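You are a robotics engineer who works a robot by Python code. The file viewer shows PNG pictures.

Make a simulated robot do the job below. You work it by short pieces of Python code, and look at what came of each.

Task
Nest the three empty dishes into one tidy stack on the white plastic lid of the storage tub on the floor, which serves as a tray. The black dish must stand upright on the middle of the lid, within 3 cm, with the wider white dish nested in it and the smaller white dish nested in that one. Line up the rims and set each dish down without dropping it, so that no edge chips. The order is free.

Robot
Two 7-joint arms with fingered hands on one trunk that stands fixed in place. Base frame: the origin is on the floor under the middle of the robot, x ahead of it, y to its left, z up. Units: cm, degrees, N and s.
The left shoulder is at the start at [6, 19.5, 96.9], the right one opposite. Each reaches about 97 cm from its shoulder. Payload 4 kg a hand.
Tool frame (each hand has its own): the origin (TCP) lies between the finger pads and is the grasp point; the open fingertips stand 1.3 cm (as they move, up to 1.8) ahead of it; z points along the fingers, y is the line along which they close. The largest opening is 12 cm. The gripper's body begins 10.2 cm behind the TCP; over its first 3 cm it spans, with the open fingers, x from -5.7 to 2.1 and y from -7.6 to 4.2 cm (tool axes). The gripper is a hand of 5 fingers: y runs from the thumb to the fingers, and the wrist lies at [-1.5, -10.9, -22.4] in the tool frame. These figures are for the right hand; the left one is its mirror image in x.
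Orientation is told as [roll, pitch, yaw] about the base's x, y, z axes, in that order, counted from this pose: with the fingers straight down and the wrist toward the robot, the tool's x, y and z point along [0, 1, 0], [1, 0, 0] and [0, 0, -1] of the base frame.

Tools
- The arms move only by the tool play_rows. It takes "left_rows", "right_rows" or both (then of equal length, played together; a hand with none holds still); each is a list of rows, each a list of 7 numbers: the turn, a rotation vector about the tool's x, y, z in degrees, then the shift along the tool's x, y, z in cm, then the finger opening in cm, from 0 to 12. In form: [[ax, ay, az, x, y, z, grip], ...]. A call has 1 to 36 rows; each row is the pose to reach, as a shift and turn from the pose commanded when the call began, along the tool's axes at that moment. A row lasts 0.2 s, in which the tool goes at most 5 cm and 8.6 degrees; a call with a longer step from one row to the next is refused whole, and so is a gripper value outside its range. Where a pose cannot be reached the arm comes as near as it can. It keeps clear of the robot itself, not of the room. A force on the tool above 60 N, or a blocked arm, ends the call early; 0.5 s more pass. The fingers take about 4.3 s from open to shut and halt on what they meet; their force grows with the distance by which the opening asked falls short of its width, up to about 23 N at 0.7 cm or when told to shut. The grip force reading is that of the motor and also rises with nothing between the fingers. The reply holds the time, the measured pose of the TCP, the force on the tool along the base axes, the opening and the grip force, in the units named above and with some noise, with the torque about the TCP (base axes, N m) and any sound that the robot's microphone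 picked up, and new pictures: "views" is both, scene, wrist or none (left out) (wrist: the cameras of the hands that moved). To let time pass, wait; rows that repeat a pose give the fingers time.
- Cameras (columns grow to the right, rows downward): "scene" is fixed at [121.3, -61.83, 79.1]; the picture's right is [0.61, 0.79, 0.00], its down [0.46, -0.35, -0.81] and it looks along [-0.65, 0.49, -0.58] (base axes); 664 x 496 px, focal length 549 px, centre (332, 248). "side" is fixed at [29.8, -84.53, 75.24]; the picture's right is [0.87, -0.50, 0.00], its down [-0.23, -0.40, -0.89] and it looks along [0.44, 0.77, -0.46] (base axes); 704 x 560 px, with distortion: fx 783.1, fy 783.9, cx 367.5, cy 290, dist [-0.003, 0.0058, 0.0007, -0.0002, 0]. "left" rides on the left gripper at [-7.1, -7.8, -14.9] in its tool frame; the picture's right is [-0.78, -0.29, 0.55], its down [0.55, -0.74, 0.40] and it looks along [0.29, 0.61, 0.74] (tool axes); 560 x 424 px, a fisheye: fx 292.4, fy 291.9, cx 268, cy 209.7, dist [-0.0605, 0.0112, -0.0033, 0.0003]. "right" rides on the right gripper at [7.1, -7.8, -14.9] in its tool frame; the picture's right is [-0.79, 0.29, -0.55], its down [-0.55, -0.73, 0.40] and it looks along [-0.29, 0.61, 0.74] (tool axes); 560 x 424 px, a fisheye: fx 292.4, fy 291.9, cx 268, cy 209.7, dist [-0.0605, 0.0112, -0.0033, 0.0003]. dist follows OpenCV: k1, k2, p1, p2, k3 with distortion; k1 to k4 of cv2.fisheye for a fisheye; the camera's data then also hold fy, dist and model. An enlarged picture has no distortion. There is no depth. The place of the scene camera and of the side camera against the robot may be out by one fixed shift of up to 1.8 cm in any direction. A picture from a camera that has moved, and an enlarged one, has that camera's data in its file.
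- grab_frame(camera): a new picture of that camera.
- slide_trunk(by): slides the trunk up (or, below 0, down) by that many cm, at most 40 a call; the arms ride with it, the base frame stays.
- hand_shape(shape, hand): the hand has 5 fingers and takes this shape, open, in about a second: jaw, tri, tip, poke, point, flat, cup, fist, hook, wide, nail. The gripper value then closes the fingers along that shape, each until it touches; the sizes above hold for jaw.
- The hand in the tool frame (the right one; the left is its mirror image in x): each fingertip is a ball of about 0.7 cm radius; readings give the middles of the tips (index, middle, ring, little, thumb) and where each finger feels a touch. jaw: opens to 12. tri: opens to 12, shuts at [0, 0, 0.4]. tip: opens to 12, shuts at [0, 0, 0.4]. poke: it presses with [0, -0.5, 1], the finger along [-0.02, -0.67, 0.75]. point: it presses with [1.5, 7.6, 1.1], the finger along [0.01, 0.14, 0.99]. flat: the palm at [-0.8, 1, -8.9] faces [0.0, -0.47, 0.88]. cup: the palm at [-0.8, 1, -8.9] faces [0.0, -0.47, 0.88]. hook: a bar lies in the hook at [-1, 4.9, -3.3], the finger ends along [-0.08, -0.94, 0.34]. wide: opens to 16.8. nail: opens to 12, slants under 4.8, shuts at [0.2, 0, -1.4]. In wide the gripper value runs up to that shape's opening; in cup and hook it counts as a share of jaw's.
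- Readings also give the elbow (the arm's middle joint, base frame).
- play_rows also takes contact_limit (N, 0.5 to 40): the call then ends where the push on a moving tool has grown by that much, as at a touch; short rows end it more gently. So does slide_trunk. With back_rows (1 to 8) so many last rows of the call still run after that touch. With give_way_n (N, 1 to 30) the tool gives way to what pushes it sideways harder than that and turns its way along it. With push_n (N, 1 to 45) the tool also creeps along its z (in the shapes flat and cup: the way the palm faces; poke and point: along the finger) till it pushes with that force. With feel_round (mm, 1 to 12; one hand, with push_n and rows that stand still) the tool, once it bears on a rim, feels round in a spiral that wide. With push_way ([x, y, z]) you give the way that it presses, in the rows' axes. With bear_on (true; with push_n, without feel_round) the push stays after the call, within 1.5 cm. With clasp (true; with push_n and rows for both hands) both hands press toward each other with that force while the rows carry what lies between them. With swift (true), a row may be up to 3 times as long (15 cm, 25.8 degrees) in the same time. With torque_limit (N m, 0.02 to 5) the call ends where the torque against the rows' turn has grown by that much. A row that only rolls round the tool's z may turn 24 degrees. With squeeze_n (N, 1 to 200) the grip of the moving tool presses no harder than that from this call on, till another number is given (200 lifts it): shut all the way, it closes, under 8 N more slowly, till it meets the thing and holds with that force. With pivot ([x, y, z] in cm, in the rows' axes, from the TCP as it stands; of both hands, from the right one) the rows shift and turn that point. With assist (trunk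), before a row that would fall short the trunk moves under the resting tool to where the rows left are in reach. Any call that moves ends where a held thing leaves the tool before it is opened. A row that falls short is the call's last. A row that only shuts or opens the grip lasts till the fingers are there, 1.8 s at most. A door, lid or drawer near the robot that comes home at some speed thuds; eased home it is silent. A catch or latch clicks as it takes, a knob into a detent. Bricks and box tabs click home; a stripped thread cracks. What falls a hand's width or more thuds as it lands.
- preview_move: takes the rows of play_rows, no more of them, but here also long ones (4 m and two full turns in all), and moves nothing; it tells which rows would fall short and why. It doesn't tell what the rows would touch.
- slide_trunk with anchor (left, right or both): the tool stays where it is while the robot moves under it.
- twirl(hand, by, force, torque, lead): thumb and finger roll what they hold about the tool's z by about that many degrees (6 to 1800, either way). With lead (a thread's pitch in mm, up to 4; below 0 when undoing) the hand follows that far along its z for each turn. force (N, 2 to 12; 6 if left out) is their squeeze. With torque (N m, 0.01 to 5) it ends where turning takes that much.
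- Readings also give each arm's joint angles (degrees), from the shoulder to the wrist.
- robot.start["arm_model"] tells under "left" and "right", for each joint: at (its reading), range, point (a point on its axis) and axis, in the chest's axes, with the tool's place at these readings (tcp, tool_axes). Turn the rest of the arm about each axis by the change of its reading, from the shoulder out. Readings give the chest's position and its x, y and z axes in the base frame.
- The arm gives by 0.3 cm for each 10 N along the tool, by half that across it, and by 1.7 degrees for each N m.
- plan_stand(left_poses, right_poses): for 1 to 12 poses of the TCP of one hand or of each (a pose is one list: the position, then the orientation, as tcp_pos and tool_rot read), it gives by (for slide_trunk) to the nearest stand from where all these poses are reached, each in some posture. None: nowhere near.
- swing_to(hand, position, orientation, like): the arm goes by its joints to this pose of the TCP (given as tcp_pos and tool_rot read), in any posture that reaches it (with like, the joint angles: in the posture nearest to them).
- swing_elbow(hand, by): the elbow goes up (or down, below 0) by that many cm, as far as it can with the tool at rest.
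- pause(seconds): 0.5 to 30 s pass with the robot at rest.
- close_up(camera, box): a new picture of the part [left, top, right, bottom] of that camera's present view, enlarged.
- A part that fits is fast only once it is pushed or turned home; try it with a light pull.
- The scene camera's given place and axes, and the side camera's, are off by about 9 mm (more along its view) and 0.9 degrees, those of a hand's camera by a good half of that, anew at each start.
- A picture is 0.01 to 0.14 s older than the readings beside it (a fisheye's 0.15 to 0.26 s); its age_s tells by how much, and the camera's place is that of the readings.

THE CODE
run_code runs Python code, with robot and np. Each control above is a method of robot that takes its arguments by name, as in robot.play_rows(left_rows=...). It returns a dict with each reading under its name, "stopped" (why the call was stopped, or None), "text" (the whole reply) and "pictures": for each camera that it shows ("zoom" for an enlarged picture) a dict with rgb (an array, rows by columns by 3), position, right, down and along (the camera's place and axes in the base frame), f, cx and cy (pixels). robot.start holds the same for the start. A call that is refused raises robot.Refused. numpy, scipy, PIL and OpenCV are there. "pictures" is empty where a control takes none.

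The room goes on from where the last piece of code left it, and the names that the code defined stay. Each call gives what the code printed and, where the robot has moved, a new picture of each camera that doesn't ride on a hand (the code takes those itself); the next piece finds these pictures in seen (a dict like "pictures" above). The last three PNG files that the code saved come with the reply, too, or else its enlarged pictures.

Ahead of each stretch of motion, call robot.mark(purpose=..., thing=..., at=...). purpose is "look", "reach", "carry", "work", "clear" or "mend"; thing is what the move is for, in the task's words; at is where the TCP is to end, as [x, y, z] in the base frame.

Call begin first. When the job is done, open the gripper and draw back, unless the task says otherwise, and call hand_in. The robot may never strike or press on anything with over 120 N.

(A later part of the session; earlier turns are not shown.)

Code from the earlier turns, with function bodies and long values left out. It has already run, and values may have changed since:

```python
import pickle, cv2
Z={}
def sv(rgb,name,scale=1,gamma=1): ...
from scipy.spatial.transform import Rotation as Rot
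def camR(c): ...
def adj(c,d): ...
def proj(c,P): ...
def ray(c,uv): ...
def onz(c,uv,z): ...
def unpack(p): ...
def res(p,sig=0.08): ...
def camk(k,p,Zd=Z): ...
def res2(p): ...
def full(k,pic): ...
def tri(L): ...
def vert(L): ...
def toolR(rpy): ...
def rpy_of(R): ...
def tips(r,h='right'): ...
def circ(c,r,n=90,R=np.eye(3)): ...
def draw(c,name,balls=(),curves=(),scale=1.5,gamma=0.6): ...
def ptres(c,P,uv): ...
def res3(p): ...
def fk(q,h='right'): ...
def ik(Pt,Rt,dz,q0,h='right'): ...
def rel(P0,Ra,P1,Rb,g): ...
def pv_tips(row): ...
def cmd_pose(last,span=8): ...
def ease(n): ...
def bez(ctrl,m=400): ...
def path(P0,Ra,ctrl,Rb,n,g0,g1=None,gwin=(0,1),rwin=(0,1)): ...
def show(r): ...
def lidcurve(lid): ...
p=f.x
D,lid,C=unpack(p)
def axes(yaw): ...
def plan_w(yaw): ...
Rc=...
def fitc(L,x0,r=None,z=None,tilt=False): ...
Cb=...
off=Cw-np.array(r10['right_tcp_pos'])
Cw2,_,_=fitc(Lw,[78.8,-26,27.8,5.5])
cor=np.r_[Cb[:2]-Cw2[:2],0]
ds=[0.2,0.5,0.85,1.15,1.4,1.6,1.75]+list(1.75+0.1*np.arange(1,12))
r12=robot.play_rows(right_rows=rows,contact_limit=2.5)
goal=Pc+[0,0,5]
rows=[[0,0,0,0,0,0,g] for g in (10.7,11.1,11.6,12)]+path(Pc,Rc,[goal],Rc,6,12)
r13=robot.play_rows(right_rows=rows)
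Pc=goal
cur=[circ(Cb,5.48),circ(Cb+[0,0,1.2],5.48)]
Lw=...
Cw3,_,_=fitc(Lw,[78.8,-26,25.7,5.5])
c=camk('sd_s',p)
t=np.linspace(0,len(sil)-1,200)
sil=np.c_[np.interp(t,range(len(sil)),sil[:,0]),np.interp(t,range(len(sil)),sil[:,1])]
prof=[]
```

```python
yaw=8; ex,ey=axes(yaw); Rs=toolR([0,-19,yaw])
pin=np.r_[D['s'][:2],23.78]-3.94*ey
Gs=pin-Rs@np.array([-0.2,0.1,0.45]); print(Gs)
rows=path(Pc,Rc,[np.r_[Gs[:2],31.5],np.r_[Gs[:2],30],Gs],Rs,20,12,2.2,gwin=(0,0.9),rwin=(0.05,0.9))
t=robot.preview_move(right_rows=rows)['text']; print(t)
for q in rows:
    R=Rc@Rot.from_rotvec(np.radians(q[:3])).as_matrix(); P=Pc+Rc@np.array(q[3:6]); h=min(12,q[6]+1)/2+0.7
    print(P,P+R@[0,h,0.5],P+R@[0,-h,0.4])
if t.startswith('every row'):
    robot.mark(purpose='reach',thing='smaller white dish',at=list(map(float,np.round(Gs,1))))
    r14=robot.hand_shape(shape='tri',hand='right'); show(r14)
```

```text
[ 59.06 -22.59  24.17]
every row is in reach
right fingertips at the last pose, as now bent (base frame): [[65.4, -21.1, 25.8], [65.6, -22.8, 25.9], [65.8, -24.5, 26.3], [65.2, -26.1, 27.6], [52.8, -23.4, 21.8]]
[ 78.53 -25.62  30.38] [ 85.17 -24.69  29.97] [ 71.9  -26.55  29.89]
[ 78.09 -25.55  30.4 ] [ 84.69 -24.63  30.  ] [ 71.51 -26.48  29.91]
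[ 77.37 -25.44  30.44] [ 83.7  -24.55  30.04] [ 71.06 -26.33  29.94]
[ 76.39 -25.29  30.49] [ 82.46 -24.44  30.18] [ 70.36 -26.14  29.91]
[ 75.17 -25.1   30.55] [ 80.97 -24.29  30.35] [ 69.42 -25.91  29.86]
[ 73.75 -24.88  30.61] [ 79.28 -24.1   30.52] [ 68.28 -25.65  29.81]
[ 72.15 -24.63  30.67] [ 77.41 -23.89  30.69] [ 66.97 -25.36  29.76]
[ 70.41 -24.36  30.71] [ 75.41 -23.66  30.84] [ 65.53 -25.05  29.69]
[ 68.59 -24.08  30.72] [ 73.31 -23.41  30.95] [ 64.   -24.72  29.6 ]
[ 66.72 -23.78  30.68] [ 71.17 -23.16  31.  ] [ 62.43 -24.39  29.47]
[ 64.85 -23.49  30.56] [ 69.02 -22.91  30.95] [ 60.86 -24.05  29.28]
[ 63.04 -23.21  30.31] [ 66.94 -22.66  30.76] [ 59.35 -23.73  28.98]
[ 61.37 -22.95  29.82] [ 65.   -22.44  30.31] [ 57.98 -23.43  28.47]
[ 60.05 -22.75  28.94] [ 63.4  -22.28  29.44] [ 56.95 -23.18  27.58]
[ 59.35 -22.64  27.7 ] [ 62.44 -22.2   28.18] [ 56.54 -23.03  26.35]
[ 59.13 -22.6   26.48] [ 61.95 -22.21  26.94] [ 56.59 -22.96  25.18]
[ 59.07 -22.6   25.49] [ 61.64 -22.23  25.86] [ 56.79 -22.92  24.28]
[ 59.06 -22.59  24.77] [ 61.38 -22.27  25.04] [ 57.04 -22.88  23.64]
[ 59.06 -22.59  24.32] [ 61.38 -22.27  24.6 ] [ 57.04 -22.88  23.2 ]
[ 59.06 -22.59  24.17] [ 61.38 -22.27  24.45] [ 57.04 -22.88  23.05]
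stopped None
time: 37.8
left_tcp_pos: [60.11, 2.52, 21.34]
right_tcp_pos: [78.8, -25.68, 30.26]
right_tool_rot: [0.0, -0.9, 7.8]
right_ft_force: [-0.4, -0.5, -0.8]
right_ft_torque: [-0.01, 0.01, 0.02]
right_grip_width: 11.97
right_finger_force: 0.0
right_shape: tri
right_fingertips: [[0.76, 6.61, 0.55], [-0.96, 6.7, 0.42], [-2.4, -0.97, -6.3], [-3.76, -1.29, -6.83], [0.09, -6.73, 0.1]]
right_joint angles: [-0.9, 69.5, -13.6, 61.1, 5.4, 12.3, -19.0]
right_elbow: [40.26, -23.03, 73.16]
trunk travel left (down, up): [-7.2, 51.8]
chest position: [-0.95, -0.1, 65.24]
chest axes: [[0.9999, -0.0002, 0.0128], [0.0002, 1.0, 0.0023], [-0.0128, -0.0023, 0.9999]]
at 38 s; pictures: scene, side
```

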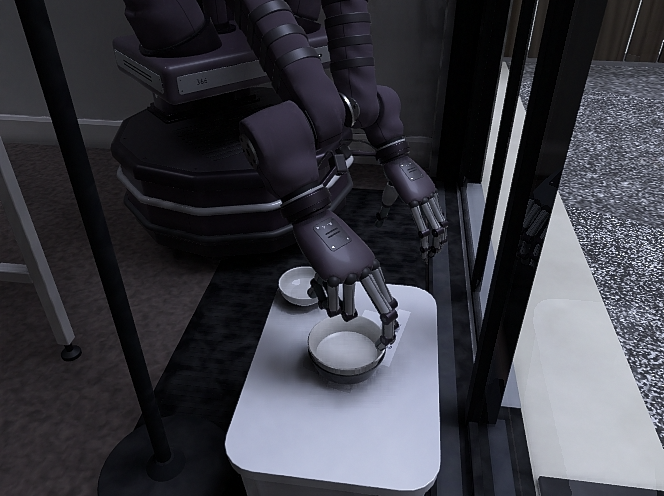

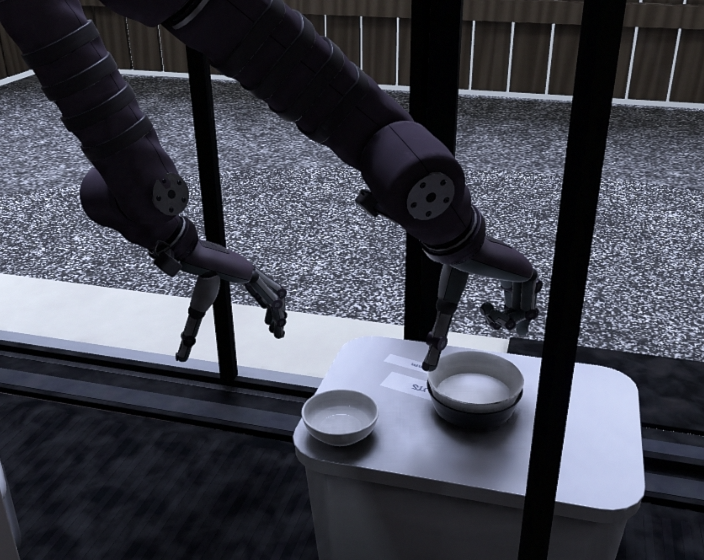

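```python
Pc2,Rc2=cmd_pose(r14,5)
if np.linalg.norm(Pc2-Pc)>0.12: Pc=Pc2
Gs=pin-Rs@np.array([-0.08,0.1,0.45]); hov=Gs+[0,0,0.5]
rows=path(Pc,Rc,[np.r_[Gs[:2],30.5],np.r_[Gs[:2],29],hov],Rs,20,12,2.2,gwin=(0,0.9),rwin=(0.05,0.9))
r15=robot.play_rows(right_rows=rows); show(r15); Pc,Rc=hov,Rs
Z['r_h3']=robot.close_up(camera='right',box=[200,170,340,340])['pictures']['zoom']
Z['sc_h3']=robot.close_up(camera='scene',box=[240,235,350,317])['pictures']['zoom']
Z['sd_h3']=robot.close_up(camera='side',box=[255,350,395,462])['pictures']['zoom']
for k,n in (('r_h3','a'),('sc_h3','b'),('sd_h3','c')): draw(camk(k,p),n+'.png',tips(r15)[[0,1,4]],[circ(D['s'],4.22)],gamma=0.7)
T=tips(r15); print('tip radii',np.hypot(*(T[:,:2]-D['s'][:2]).T),T[:,2],(T-D['s'][:3])@ex)
```

```text
cmd [ 78.7  -25.62  30.36] [-0.08 -0.88  7.98] 14 0.036786745605603244 meas [78.8, -25.68, 30.26] [0.0, -0.9, 7.8]
stopped None
time: 42.9
left_tcp_pos: [60.11, 2.52, 21.34]
right_tcp_pos: [59.16, -22.73, 24.56]
right_tool_rot: [-0.2, -19.1, 8.0]
right_ft_force: [0.5, -0.4, 0.3]
right_ft_torque: [-0.02, -0.02, 0.0]
right_grip_width: 2.04
right_finger_force: 0.1
right_shape: tri
right_fingertips: [[0.71, 1.77, 0.45], [-0.93, 1.81, 0.5], [-2.41, -0.94, -6.57], [-3.69, -1.05, -7.29], [-0.01, -1.89, 0.41]]
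right_joint angles: [16.8, 57.7, 4.6, 117.8, -5.5, -49.9, -29.0]
right_elbow: [36.48, -33.07, 76.71]
right joints allow a turn about the tool's z of: [360.0, -210.0]
trunk travel left (down, up): [-7.2, 51.8]
chest position: [-0.98, -0.11, 65.21]
chest axes: [[0.9999, -0.0002, 0.0133], [0.0002, 1.0, 0.0025], [-0.0133, -0.0024, 0.9999]]
tip radii [2.4  2.4  7.52 8.31 5.75] [24.71 24.68 30.47 31.12 23.55] [ 0.76 -0.88 -2.34 -3.61  0.04]
at 43 s; pictures: scene, side, a.png, b.png, c.png
```

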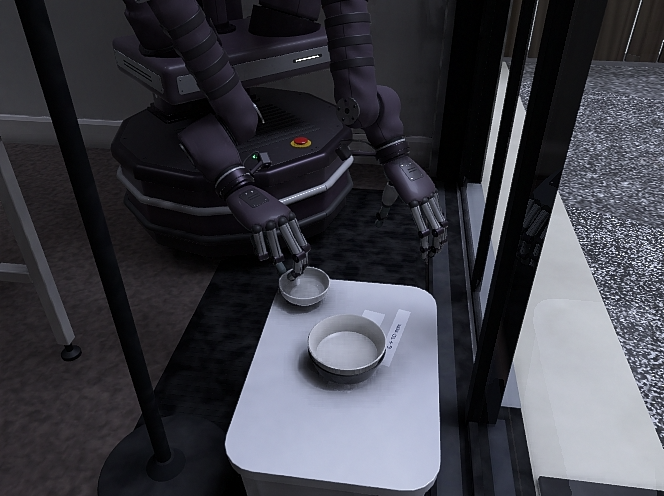

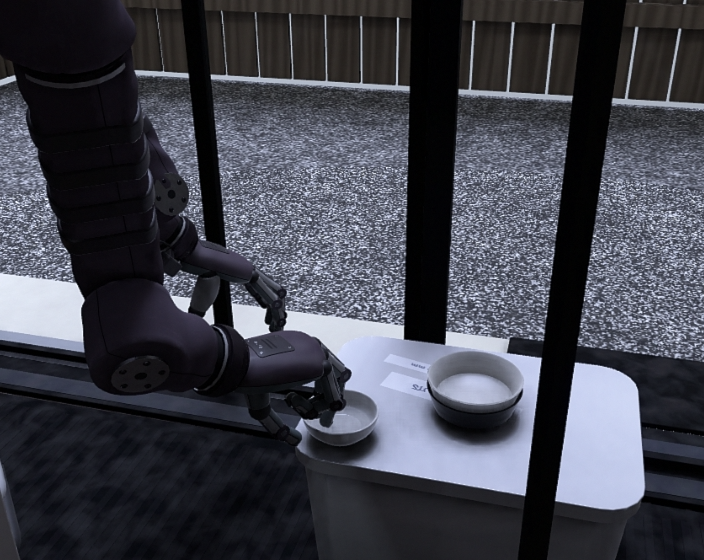

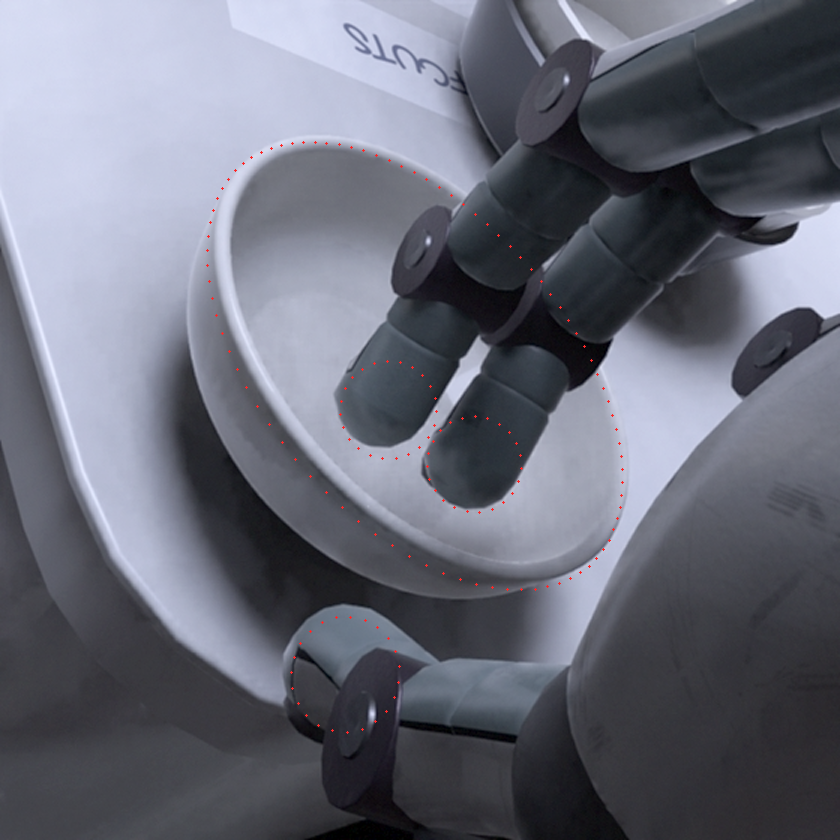

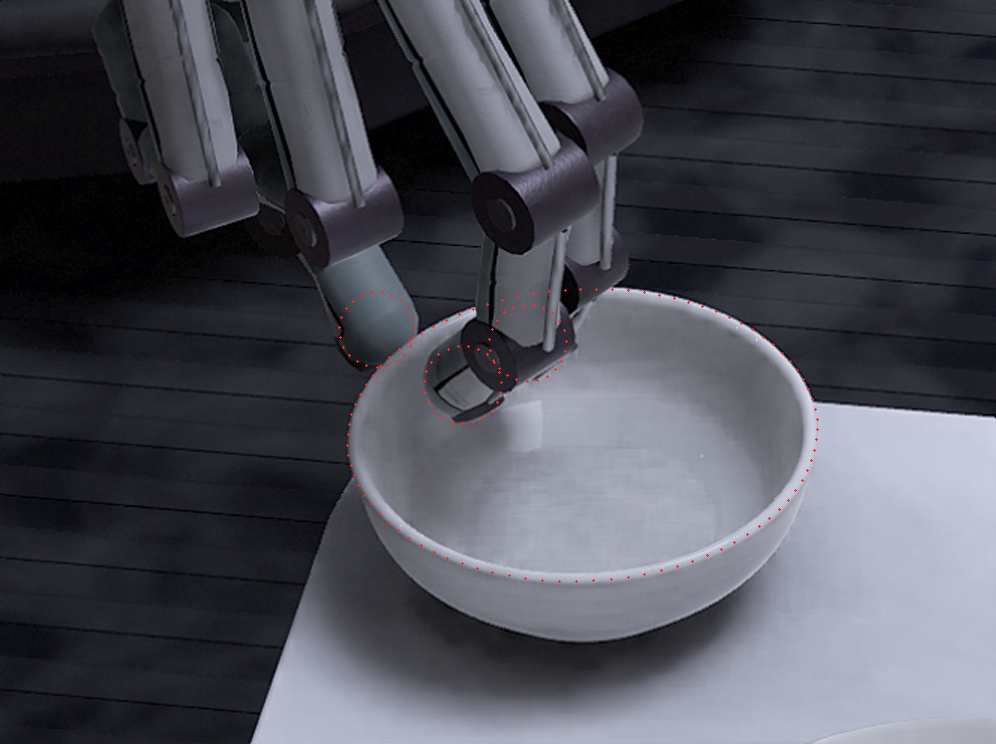

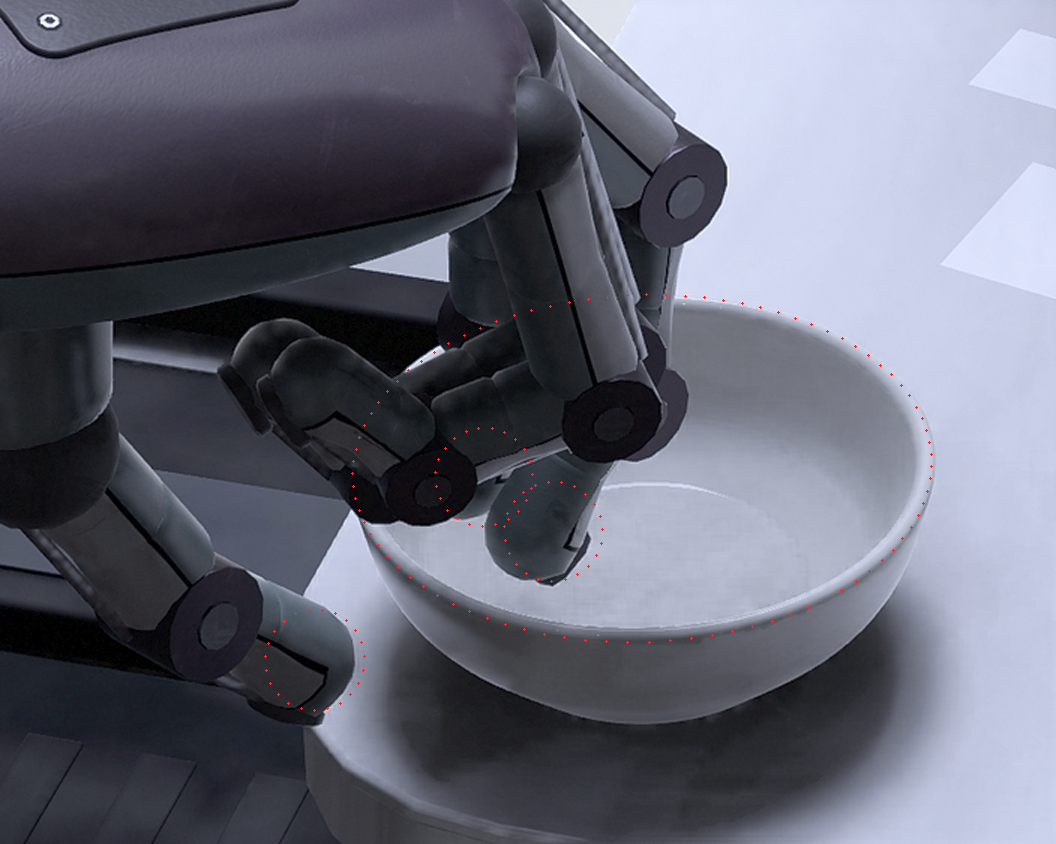

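```python
def onx(k,uv,x,r):
    c=camk(k,p); R=toolR(r['right_tool_rot']); o=R.T@(c['position']-r['right_tcp_pos']); d=R.T@ray(c,np.array(uv)/1.5)[0]; return o+d*(x-o[0])/d[0]
print('thumb IP',onx('sd_h3',(218,624),-0.85,r15),onx('r_h3',(357,725),0.85,r15),'ball',onx('sd_h3',(305,662),0,r15),onx('r_h3',(343,663),0,r15),'MCP',onx('sd_h3',(42,452),0,r15))
print('thumb nail',onx('sd_h3',(318,724),-0.3,r15),onx('sd_h3',(250,705),-0.3,r15))
print('index DIP',onx('r_h3',(420,248),1.45,r15),'PIP',onx('r_h3',(552,90),1.6,r15),'ball',onx('r_h3',(385,398),0.71,r15))
print('middle DIP',onx('sc_h3',(485,355),-1.65,r15),'PIP',onx('sc_h3',(502,212),-1.7,r15),'ball',onx('sc_h3',(462,382),-0.93,r15),onx('sd_h3',(534,532),-0.93,r15))
print('at 10.7: thumb IP',onx('sd_c3',(237,417),-0.85,r12),'ball',onx('sd_c3',(178,560),0,r12),'MCP',onx('sd_c3',(251,145),0,r12),'nail bottom',onx('sd_c3',(145,610),-0.1,r12))
print('index DIP',onx('sd_c3',(740,163),-0.1,r12))
print('at 12: thumb IP',onx('sd_c4',(240,137),-0.85,r13),'ball',onx('sd_c4',(150,294),0,r13))
```

```text
thumb IP [-0.85 -3.11 -2.26] [ 0.85 -3.17 -2.04] ball [-0.   -2.03  0.32] [-0.   -1.73  0.57] MCP [ 0.   -3.94 -6.05]
thumb nail [-0.3  -2.35  1.16] [-0.3  -3.09 -0.03]
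index DIP [ 1.45  4.01 -0.22] PIP [ 1.6   5.51 -3.03] ball [0.71 2.07 0.72]
middle DIP [-1.65  3.85 -0.78] PIP [-1.7   5.65 -3.85] ball [-0.93  1.8   0.44] [-0.93  1.54  0.25]
at 10.7: thumb IP [-0.85 -5.45 -2.23] ball [ 0.   -5.78  0.73] MCP [ 0.   -4.54 -6.25] nail bottom [-0.1  -6.53  1.26]
index DIP [-0.1   6.39 -1.58]
at 12: thumb IP [-0.85 -5.85 -2.37] ball [ 0.   -6.76  0.41]
at 43 s; pictures: none, as the robot has not moved
```

```python
goal=Pc+0.12*ey+[0,0,-0.37]
rows=[rel(Pc,Rc,Pc+(goal-Pc)*u,Rc,g) for u,g in ((0.5,1.9),(1,1.4),(1,0.9),(1,0.4),(1,0),(1,0))]
r16=robot.play_rows(right_rows=rows,squeeze_n=14); show(r16); Pc=goal
Z['r_g3']=robot.close_up(camera='right',box=[200,170,340,340])['pictures']['zoom']
Z['sc_g3']=robot.close_up(camera='scene',box=[240,235,350,317])['pictures']['zoom']
Z['sd_g3']=robot.close_up(camera='side',box=[255,350,395,462])['pictures']['zoom']
for k,n in (('r_g3','a'),('sc_g3','b'),('sd_g3','c')): draw(camk(k,p),n+'.png',(),[circ(D['s'],4.22)],gamma=0.7)
T=tips(r16); print('tip radii',np.hypot(*(T[:,:2]-D['s'][:2]).T),T[:,2],(T-D['s'][:3])@ex)
```

```text
stopped None
time: 44.8
left_tcp_pos: [60.11, 2.52, 21.35]
right_tcp_pos: [59.27, -22.63, 24.3]
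right_tool_rot: [-0.2, -19.1, 8.0]
right_ft_force: [0.0, 0.5, 0.1]
right_mean force: [0.14, -0.24, -0.14]
right_ft_torque: [0.0, -0.02, 0.0]
right_grip_width: 0.58
right_finger_force: 14.2
right_shape: tri
right_fingertips: [[0.9, 0.77, 0.39], [-0.86, 0.87, 0.29], [-2.38, -0.75, -7.72], [-3.79, -0.81, -8.23], [0.1, -0.6, 0.22]]
right_touch: [[0.87, 0.36, 0.37], [-1.03, 0.33, 0.32], -, -, [-0.15, -0.08, 0.28]]
right_joint angles: [16.8, 58.3, 4.6, 117.3, -5.6, -50.0, -29.1]
right_elbow: [36.7, -33.17, 76.39]
right joints allow a turn about the tool's z of: [360.0, -210.0]
trunk travel left (down, up): [-7.2, 51.8]
chest position: [-0.98, -0.11, 65.22]
chest axes: [[0.9999, -0.0002, 0.0133], [0.0002, 1.0, 0.0024], [-0.0133, -0.0024, 0.9999]]
tip radii [3.29 3.15 7.55 8.28 4.48] [24.18 24.31 31.36 31.82 23.9 ] [ 1.03 -0.73 -2.22 -3.63  0.23]
at 45 s; pictures: scene, side, a.png, b.png, c.png
```

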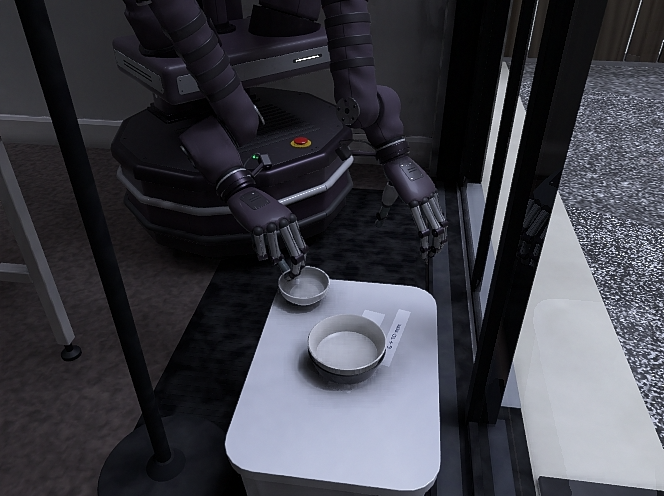

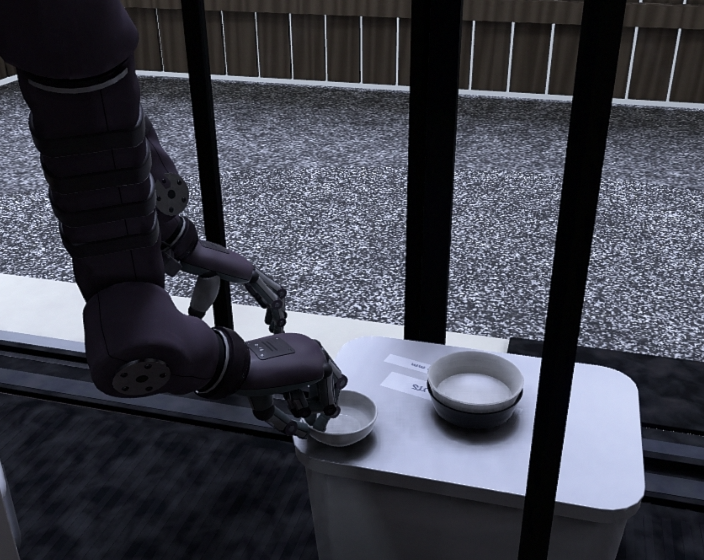

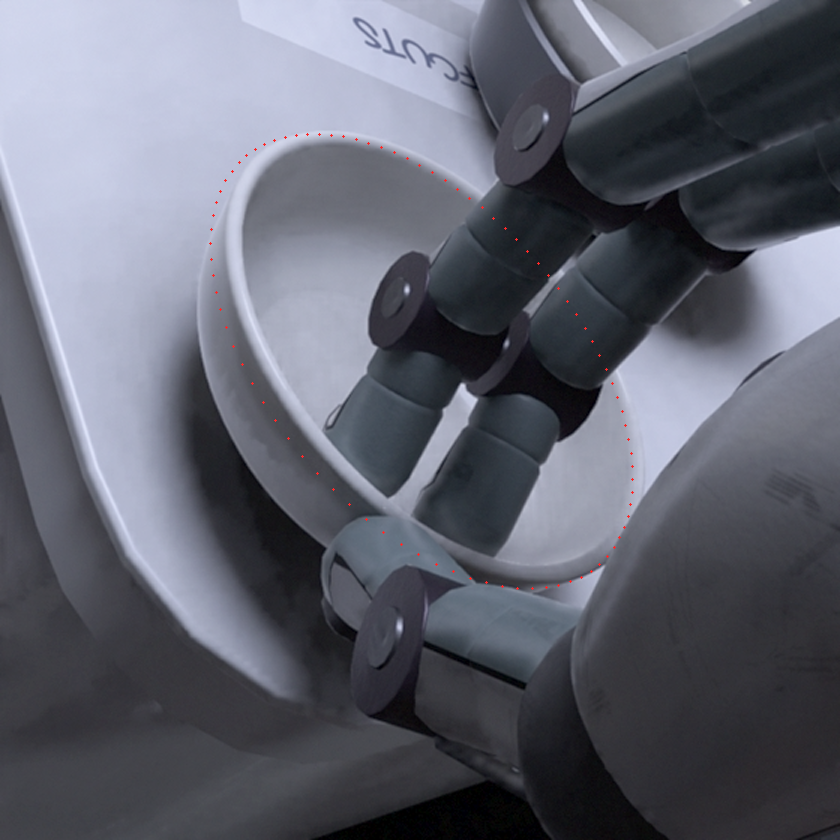

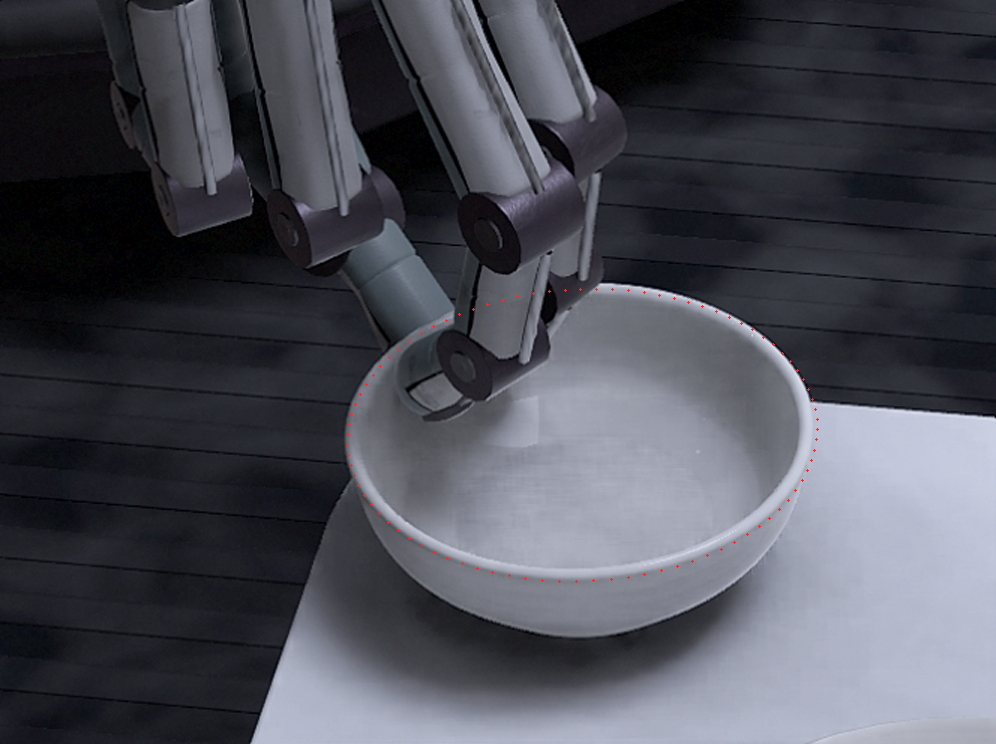

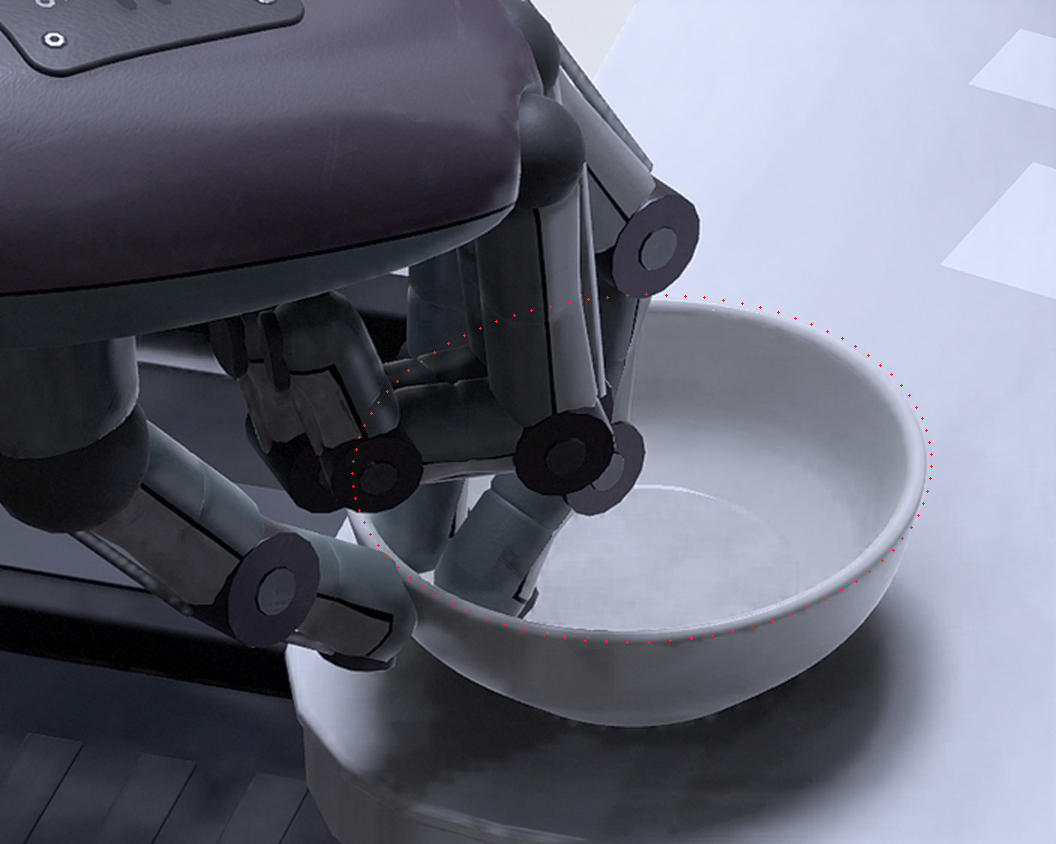

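```python
fin=np.r_[Cw3[:2],Pc[2]+1.8]-3.6*ey
robot.mark(purpose='carry',thing='smaller white dish',at=list(map(float,np.round(fin,1))))
goal=Pc+[0,0,0.8]
r17=robot.play_rows(right_rows=[rel(Pc,Rc,Pc+[0,0,d],Rc,0) for d in (0.15,0.35,0.6,0.8)]); show(r17); Pc=goal
Z['r_l3']=robot.close_up(camera='right',box=[200,170,340,340])['pictures']['zoom']
Z['sc_l3']=robot.close_up(camera='scene',box=[240,235,350,317])['pictures']['zoom']
Z['sd_l3']=robot.close_up(camera='side',box=[255,350,395,462])['pictures']['zoom']
for k,n in (('r_l3','a'),('sc_l3','b'),('sd_l3','c')): draw(camk(k,p),n+'.png',(),[circ(D['s'][:3]+np.array(r17['right_tcp_pos'])-r16['right_tcp_pos'],4.22)],gamma=0.7)
```

```text
stopped None
time: 46.2
left_tcp_pos: [60.11, 2.52, 21.34]
right_tcp_pos: [59.21, -22.73, 25.11]
right_tool_rot: [-0.1, -18.9, 8.2]
right_ft_force: [-0.8, 0.6, -1.4]
right_ft_torque: [0.03, 0.01, -0.01]
right_grip_width: 0.5
right_finger_force: 14.4
right_shape: tri
right_fingertips: [[0.83, 0.94, 0.33], [-0.91, 0.88, 0.41], [-2.36, -0.57, -7.84], [-3.79, -0.69, -8.52], [0.1, -0.6, 0.22]]
right_touch: [[0.92, 0.45, 0.31], [-1.04, 0.42, 0.26], -, -, [-0.09, -0.11, 0.37]]
right_joint angles: [16.4, 57.0, 4.7, 118.1, -5.0, -49.5, -29.1]
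right_elbow: [36.5, -33.05, 76.91]
right joints allow a turn about the tool's z of: [360.0, -210.0]
trunk travel left (down, up): [-7.2, 51.8]
chest position: [-0.98, -0.11, 65.21]
chest axes: [[0.9999, -0.0002, 0.0133], [0.0002, 1.0, 0.0025], [-0.0133, -0.0025, 0.9999]]
at 46 s; pictures: scene, side, a.png, b.png, c.png
```

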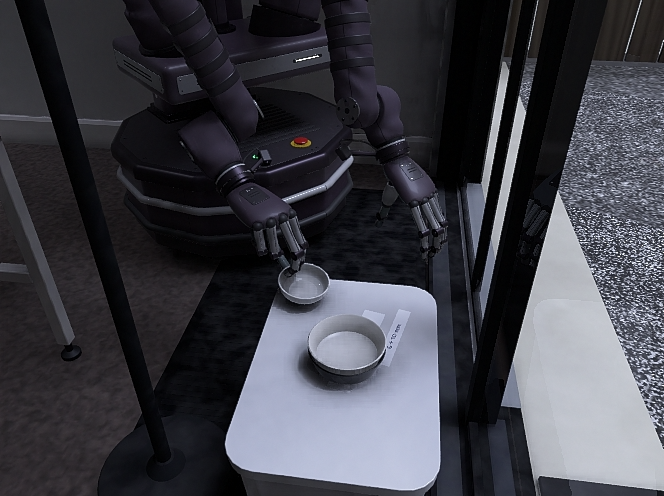

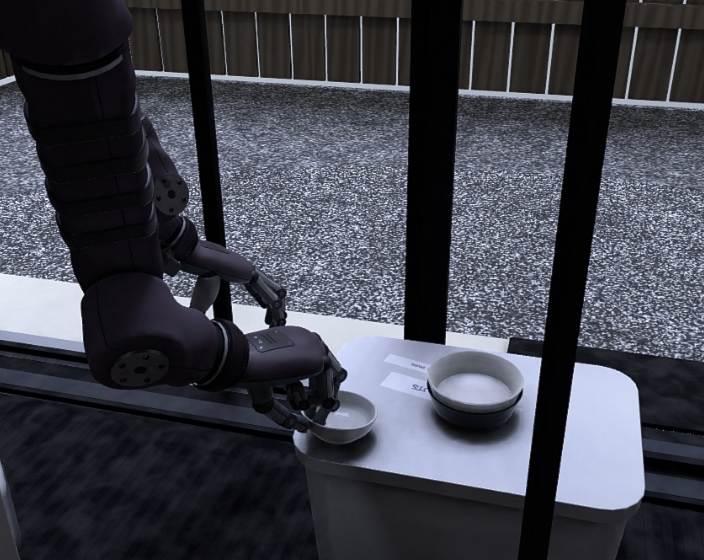

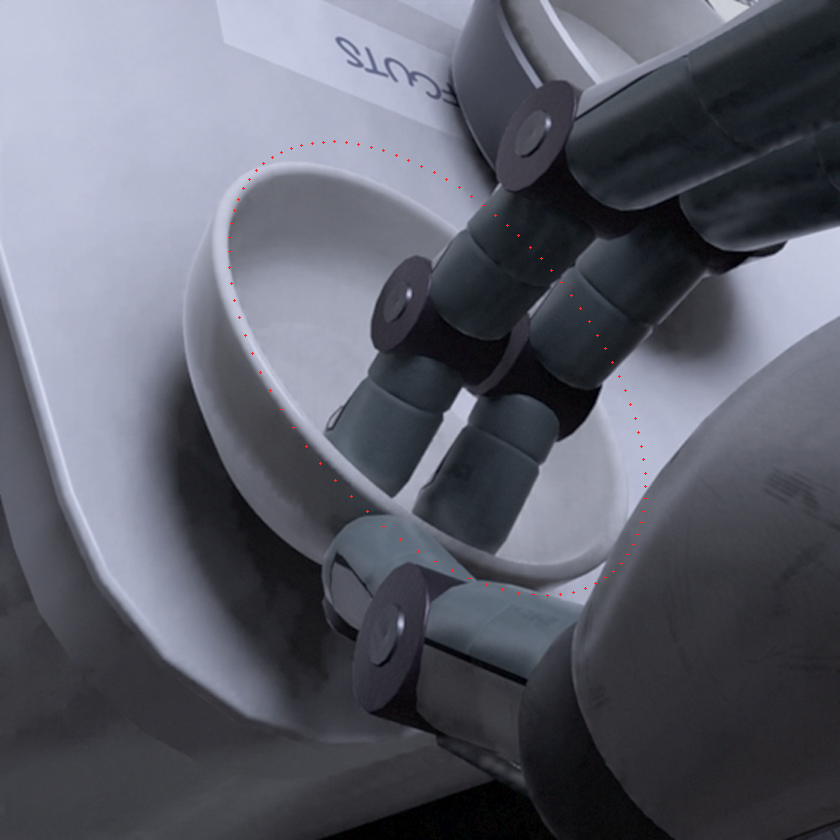

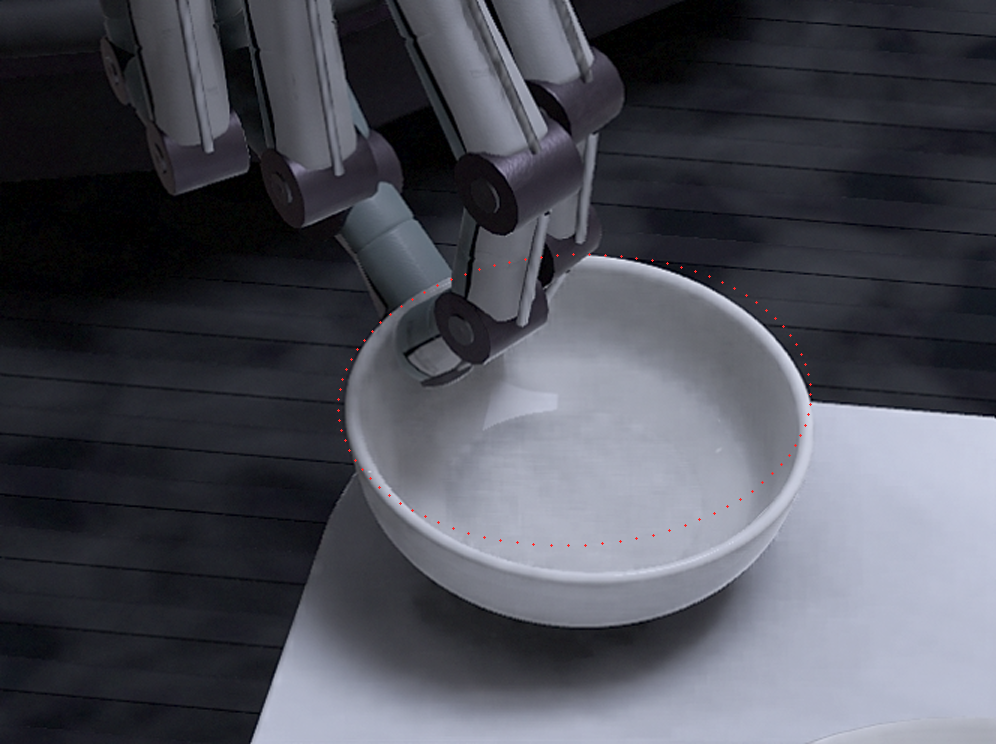

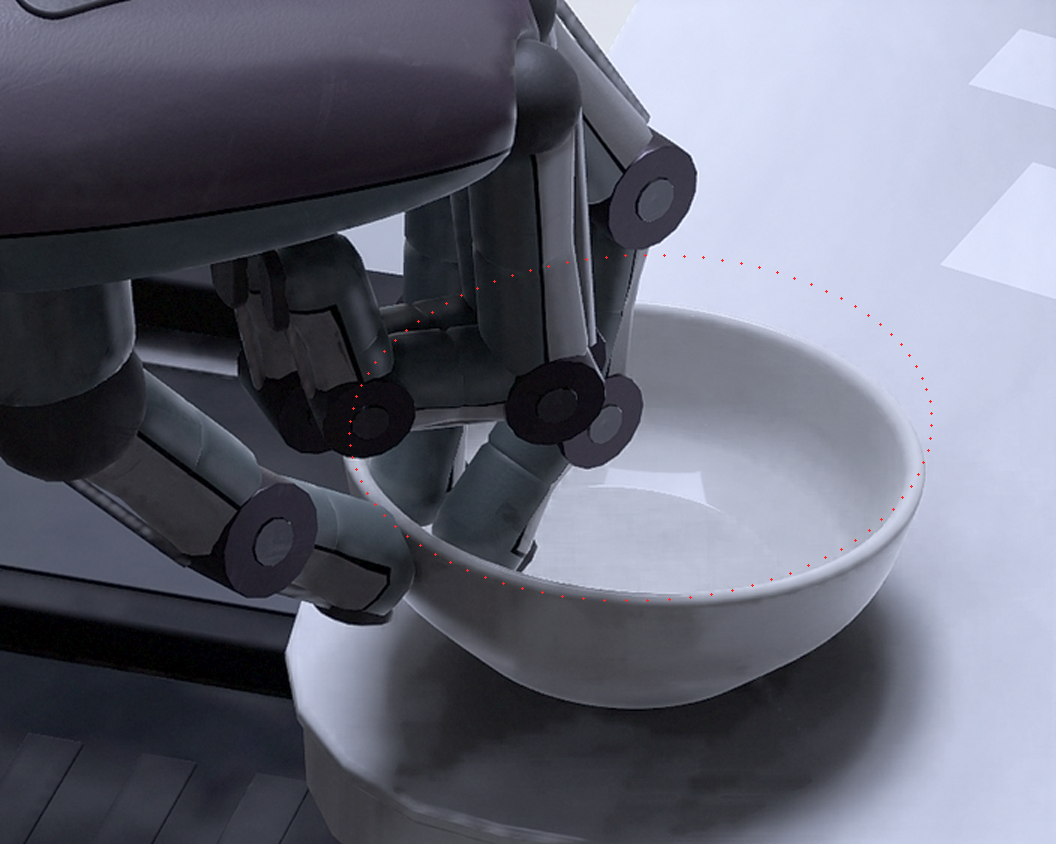

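```python
def lowest(c,n):
    foot=c-2.95*n; return foot[2]-2.25*np.hypot(n[0],n[1])
c_,_,n_=fitc([('sc_l3',[(344,410),(813,432),(600,255),(600,584),(450,547),(750,536),(720,291)]),('sd_l3',[(925,472),(650,305),(680,609),(500,580),(850,565),(800,338),(346,465)])],[63.2,-22.3,24.8,4.2],tilt=True); print(lowest(c_,n_))
goal=Pc+[0,0,0.7]
r18=robot.play_rows(right_rows=[rel(Pc,Rc,Pc+[0,0,d],Rc,0) for d in (0.2,0.5,0.7)]); show(r18); Pc=goal
Z['r_l4']=robot.close_up(camera='right',box=[200,170,340,340])['pictures']['zoom']
Z['sc_l4']=robot.close_up(camera='scene',box=[240,235,350,317])['pictures']['zoom']
Z['sd_l4']=robot.close_up(camera='side',box=[255,350,395,462])['pictures']['zoom']
Rn=Rot.align_vectors([n_],[[0,0,1]])[0].as_matrix()
for k,n in (('r_l4','a'),('sc_l4','b'),('sd_l4','c')): draw(camk(k,p),n+'.png',(),[circ(c_+np.array(r18['right_tcp_pos'])-r17['right_tcp_pos'],4.22,R=Rn)],gamma=0.7)
```

```text
circle [ 63.08 -22.17  24.69] 4.25 lean x,y [7.79 1.65] rms 0.047
21.453485499324792
stopped None
time: 47.2
left_tcp_pos: [60.11, 2.52, 21.34]
right_tcp_pos: [59.25, -22.61, 25.72]
right_tool_rot: [-0.1, -18.9, 8.2]
right_ft_force: [0.4, -0.3, -0.7]
right_ft_torque: [-0.04, 0.06, 0.0]
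right_grip_width: 0.28
right_finger_force: 14.6
right_shape: tri
right_fingertips: [[0.86, 0.83, 0.42], [-0.86, 0.81, 0.47], [-2.36, -0.57, -7.84], [-3.79, -0.69, -8.52], [0.03, -0.61, 0.24]]
right_touch: [[0.94, 0.31, 0.3], [-1.01, 0.4, 0.37], -, -, [-0.04, -0.15, 0.38]]
right_joint angles: [16.1, 55.9, 4.7, 118.7, -4.7, -49.1, -29.0]
right_elbow: [36.13, -33.17, 77.69]
right joints allow a turn about the tool's z of: [360.0, -210.0]
trunk travel left (down, up): [-7.2, 51.8]
chest position: [-0.98, -0.11, 65.21]
chest axes: [[0.9999, -0.0002, 0.0133], [0.0002, 1.0, 0.0025], [-0.0133, -0.0025, 0.9999]]
at 47 s; pictures: scene, side, a.png, b.png, c.png
```

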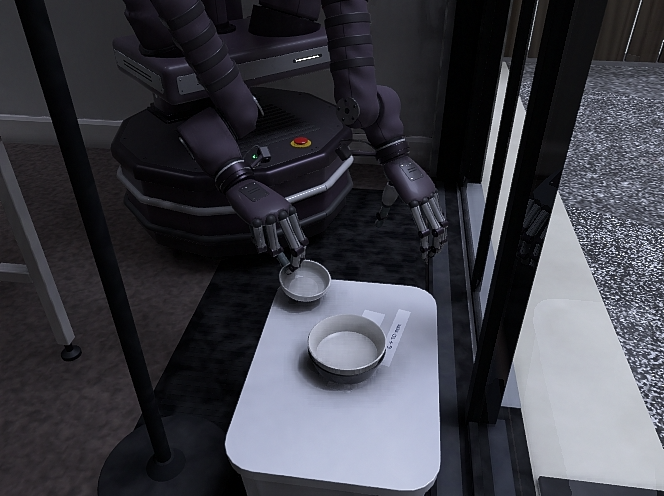

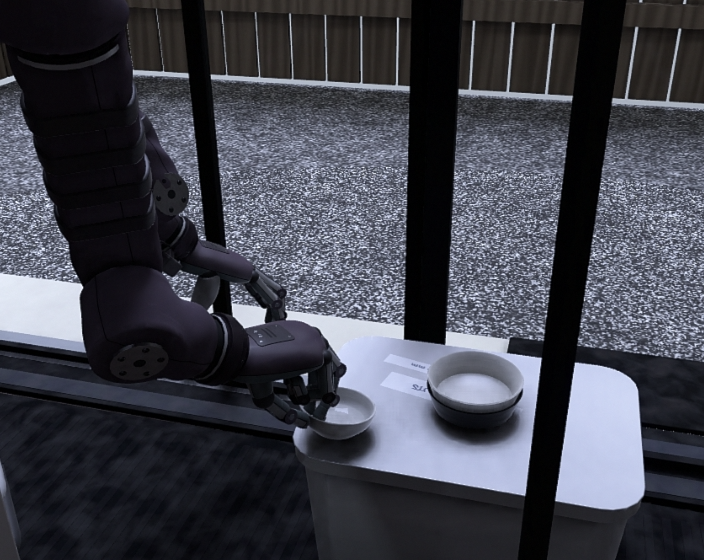

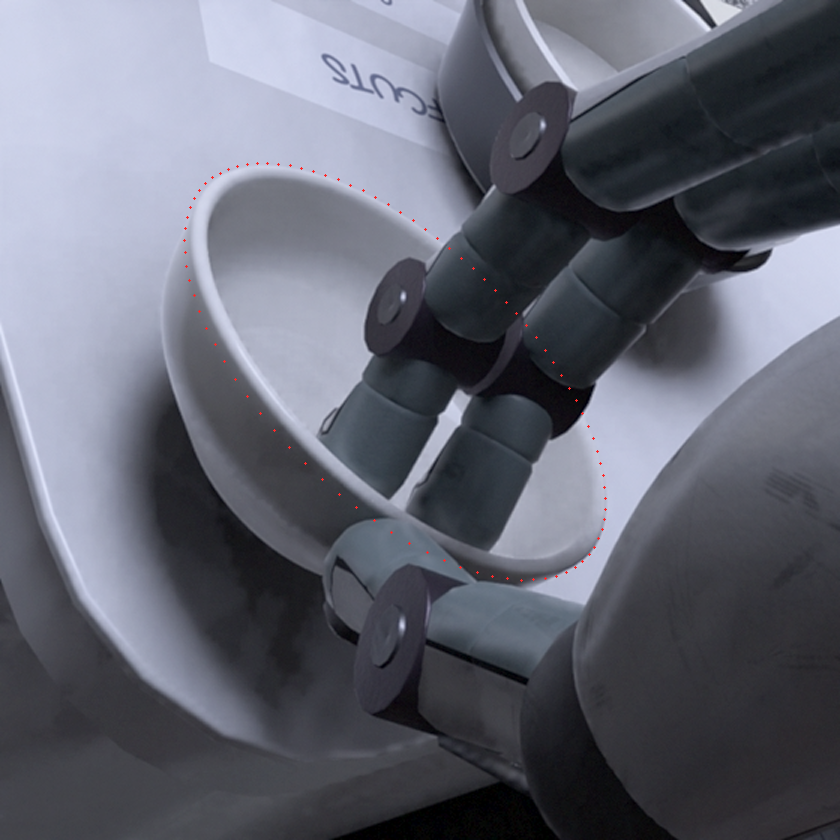

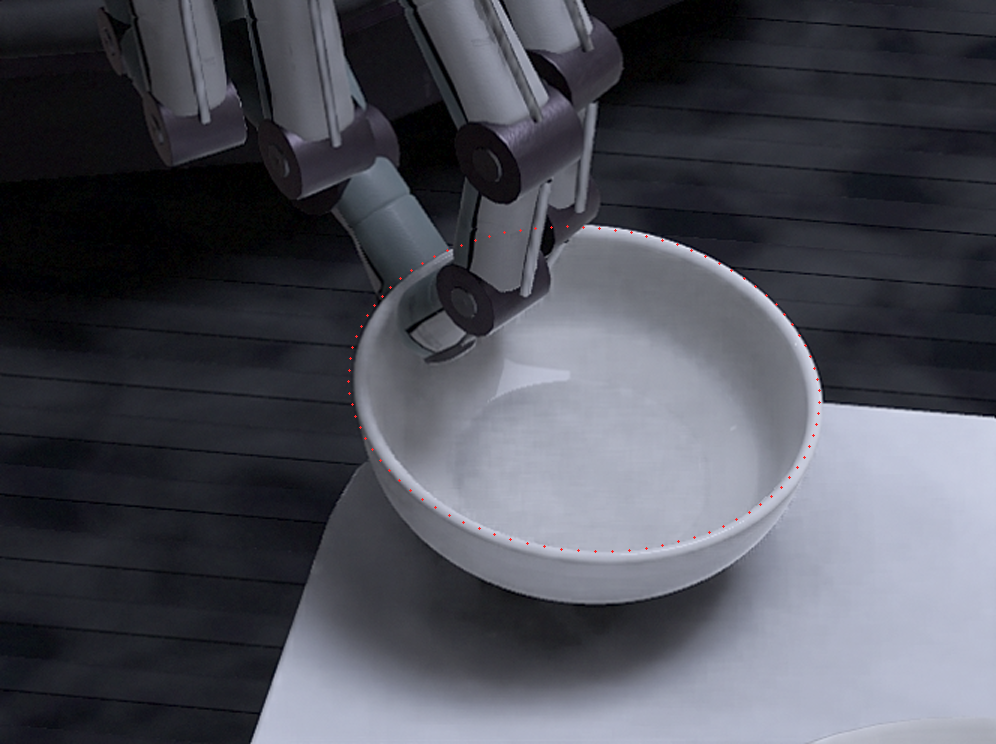

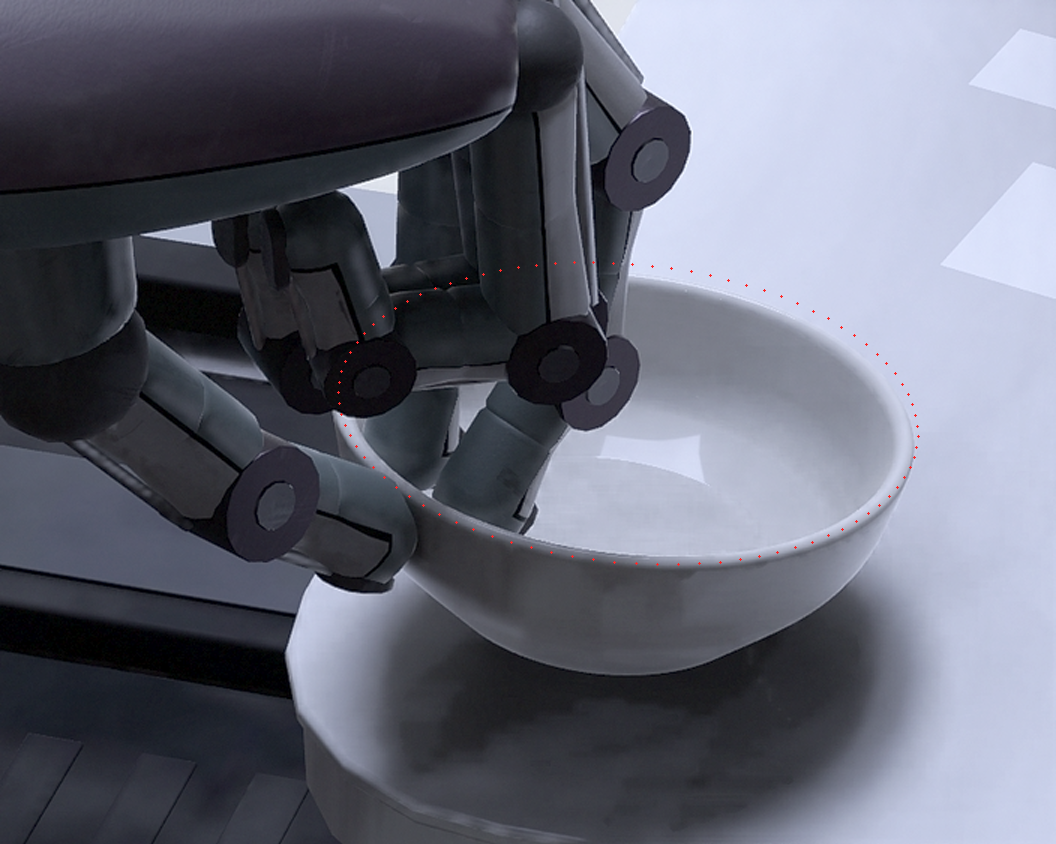

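```python
c4,_,n4=fitc([('sc_l4',[(354,380),(823,402),(600,225),(610,562),(450,517),(750,522),(720,261)]),('sd_l4',[(914,445),(650,275),(680,571),(500,537),(850,533),(800,313),(335,415)])],[63.2,-22.3,25.2,4.2],tilt=True); print(lowest(c4,n4))
r=robot.close_up(camera='side',box=[255,350,395,462]); Z['sd_l5']=r['pictures']['zoom']; print(r['text'][:300])
def flow(a,b,box):
    A=cv2.cvtColor(a['rgb'],cv2.COLOR_RGB2GRAY).astype(np.float32)[box[1]:box[3],box[0]:box[2]]; B=cv2.cvtColor(b['rgb'],cv2.COLOR_RGB2GRAY).astype(np.float32)[box[1]:box[3],box[0]:box[2]]
    W=np.eye(2,3,dtype=np.float32); _,W=cv2.findTransformECC(A,B,W,cv2.MOTION_TRANSLATION); return W[:,2]
print(flow(Z['sd_l4'],Z['sd_l5'],[500,190,630,390]))
print('thumb IP',onx('sd_l4',(276,505),-0.8,r18),onx('r_l4',(386,640),0.9,r18),'ball',onx('sd_l4',(367,528),0.05,r18),onx('r_l4',(383,578),0.05,r18))
print('nail',onx('sd_l4',(388,592),-0.3,r18),onx('sd_l4',(320,580),-0.3,r18))
```

```text
circle [ 63.1  -21.95  25.17] 4.25 lean x,y [9.53 1.39] rms 0.048
21.88412867135806
5.03 times; it has an f, cx and cy of its own
[0.02 0.  ]
thumb IP [-0.8  -2.09 -2.15] [ 0.9  -2.39 -2.46] ball [ 0.05 -0.79  0.22] [ 0.05 -0.8  -0.19]
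nail [-0.3  -1.03  1.14] [-0.3  -1.84  0.07]
at 47 s; pictures: 197_zoom.png
```

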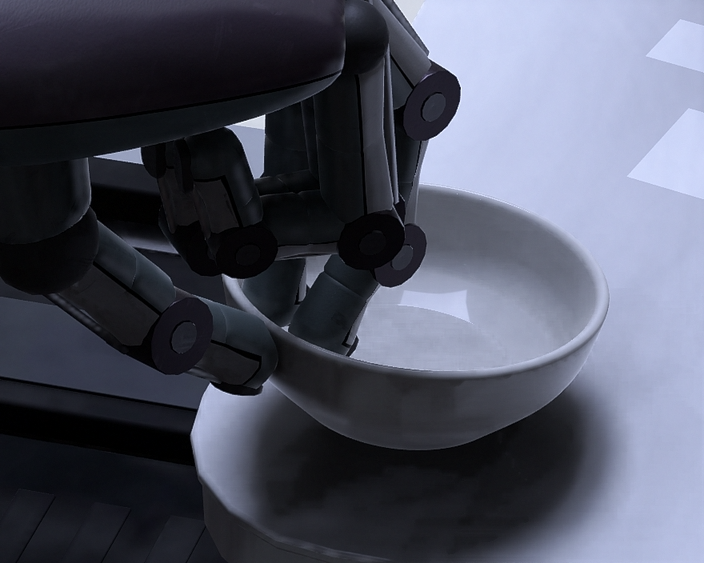

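```python
r19=robot.pause(seconds=0.5); print(r19['time'],r19.get('right_mean force'),r19['right_fingertips'],r19['right_touch'])
Z['sd_l6']=robot.close_up(camera='side',box=[255,350,395,462])['pictures']['zoom']
Z['r_l6']=robot.close_up(camera='right',box=[200,170,340,340])['pictures']['zoom']
print('far rim px',flow(Z['sd_l5'],Z['sd_l6'],[500,190,630,390]),'near rim',flow(Z['sd_l5'],Z['sd_l6'],[280,335,380,440]),'hand',flow(Z['sd_l5'],Z['sd_l6'],[400,50,480,150]))
print('hand cam far',flow(Z['r_l4'],Z['r_l6'],[100,100,230,230]))
```

```text
47.7 [0.17, -0.01, -0.94] [[0.86, 0.83, 0.42], [-0.86, 0.81, 0.47], [-2.36, -0.57, -7.84], [-3.79, -0.69, -8.52], [0.03, -0.61, 0.24]] [[0.89, 0.3, 0.24], [-1.0, 0.38, 0.45], None, None, [-0.12, -0.21, 0.36]]
far rim px [-0.58 -0.97] near rim [-0.35 -1.09] hand [-0.32 -1.29]
hand cam far [-1.11  0.14]
at 48 s; pictures: scene, side, 199_zoom.png, 200_zoom.png
```

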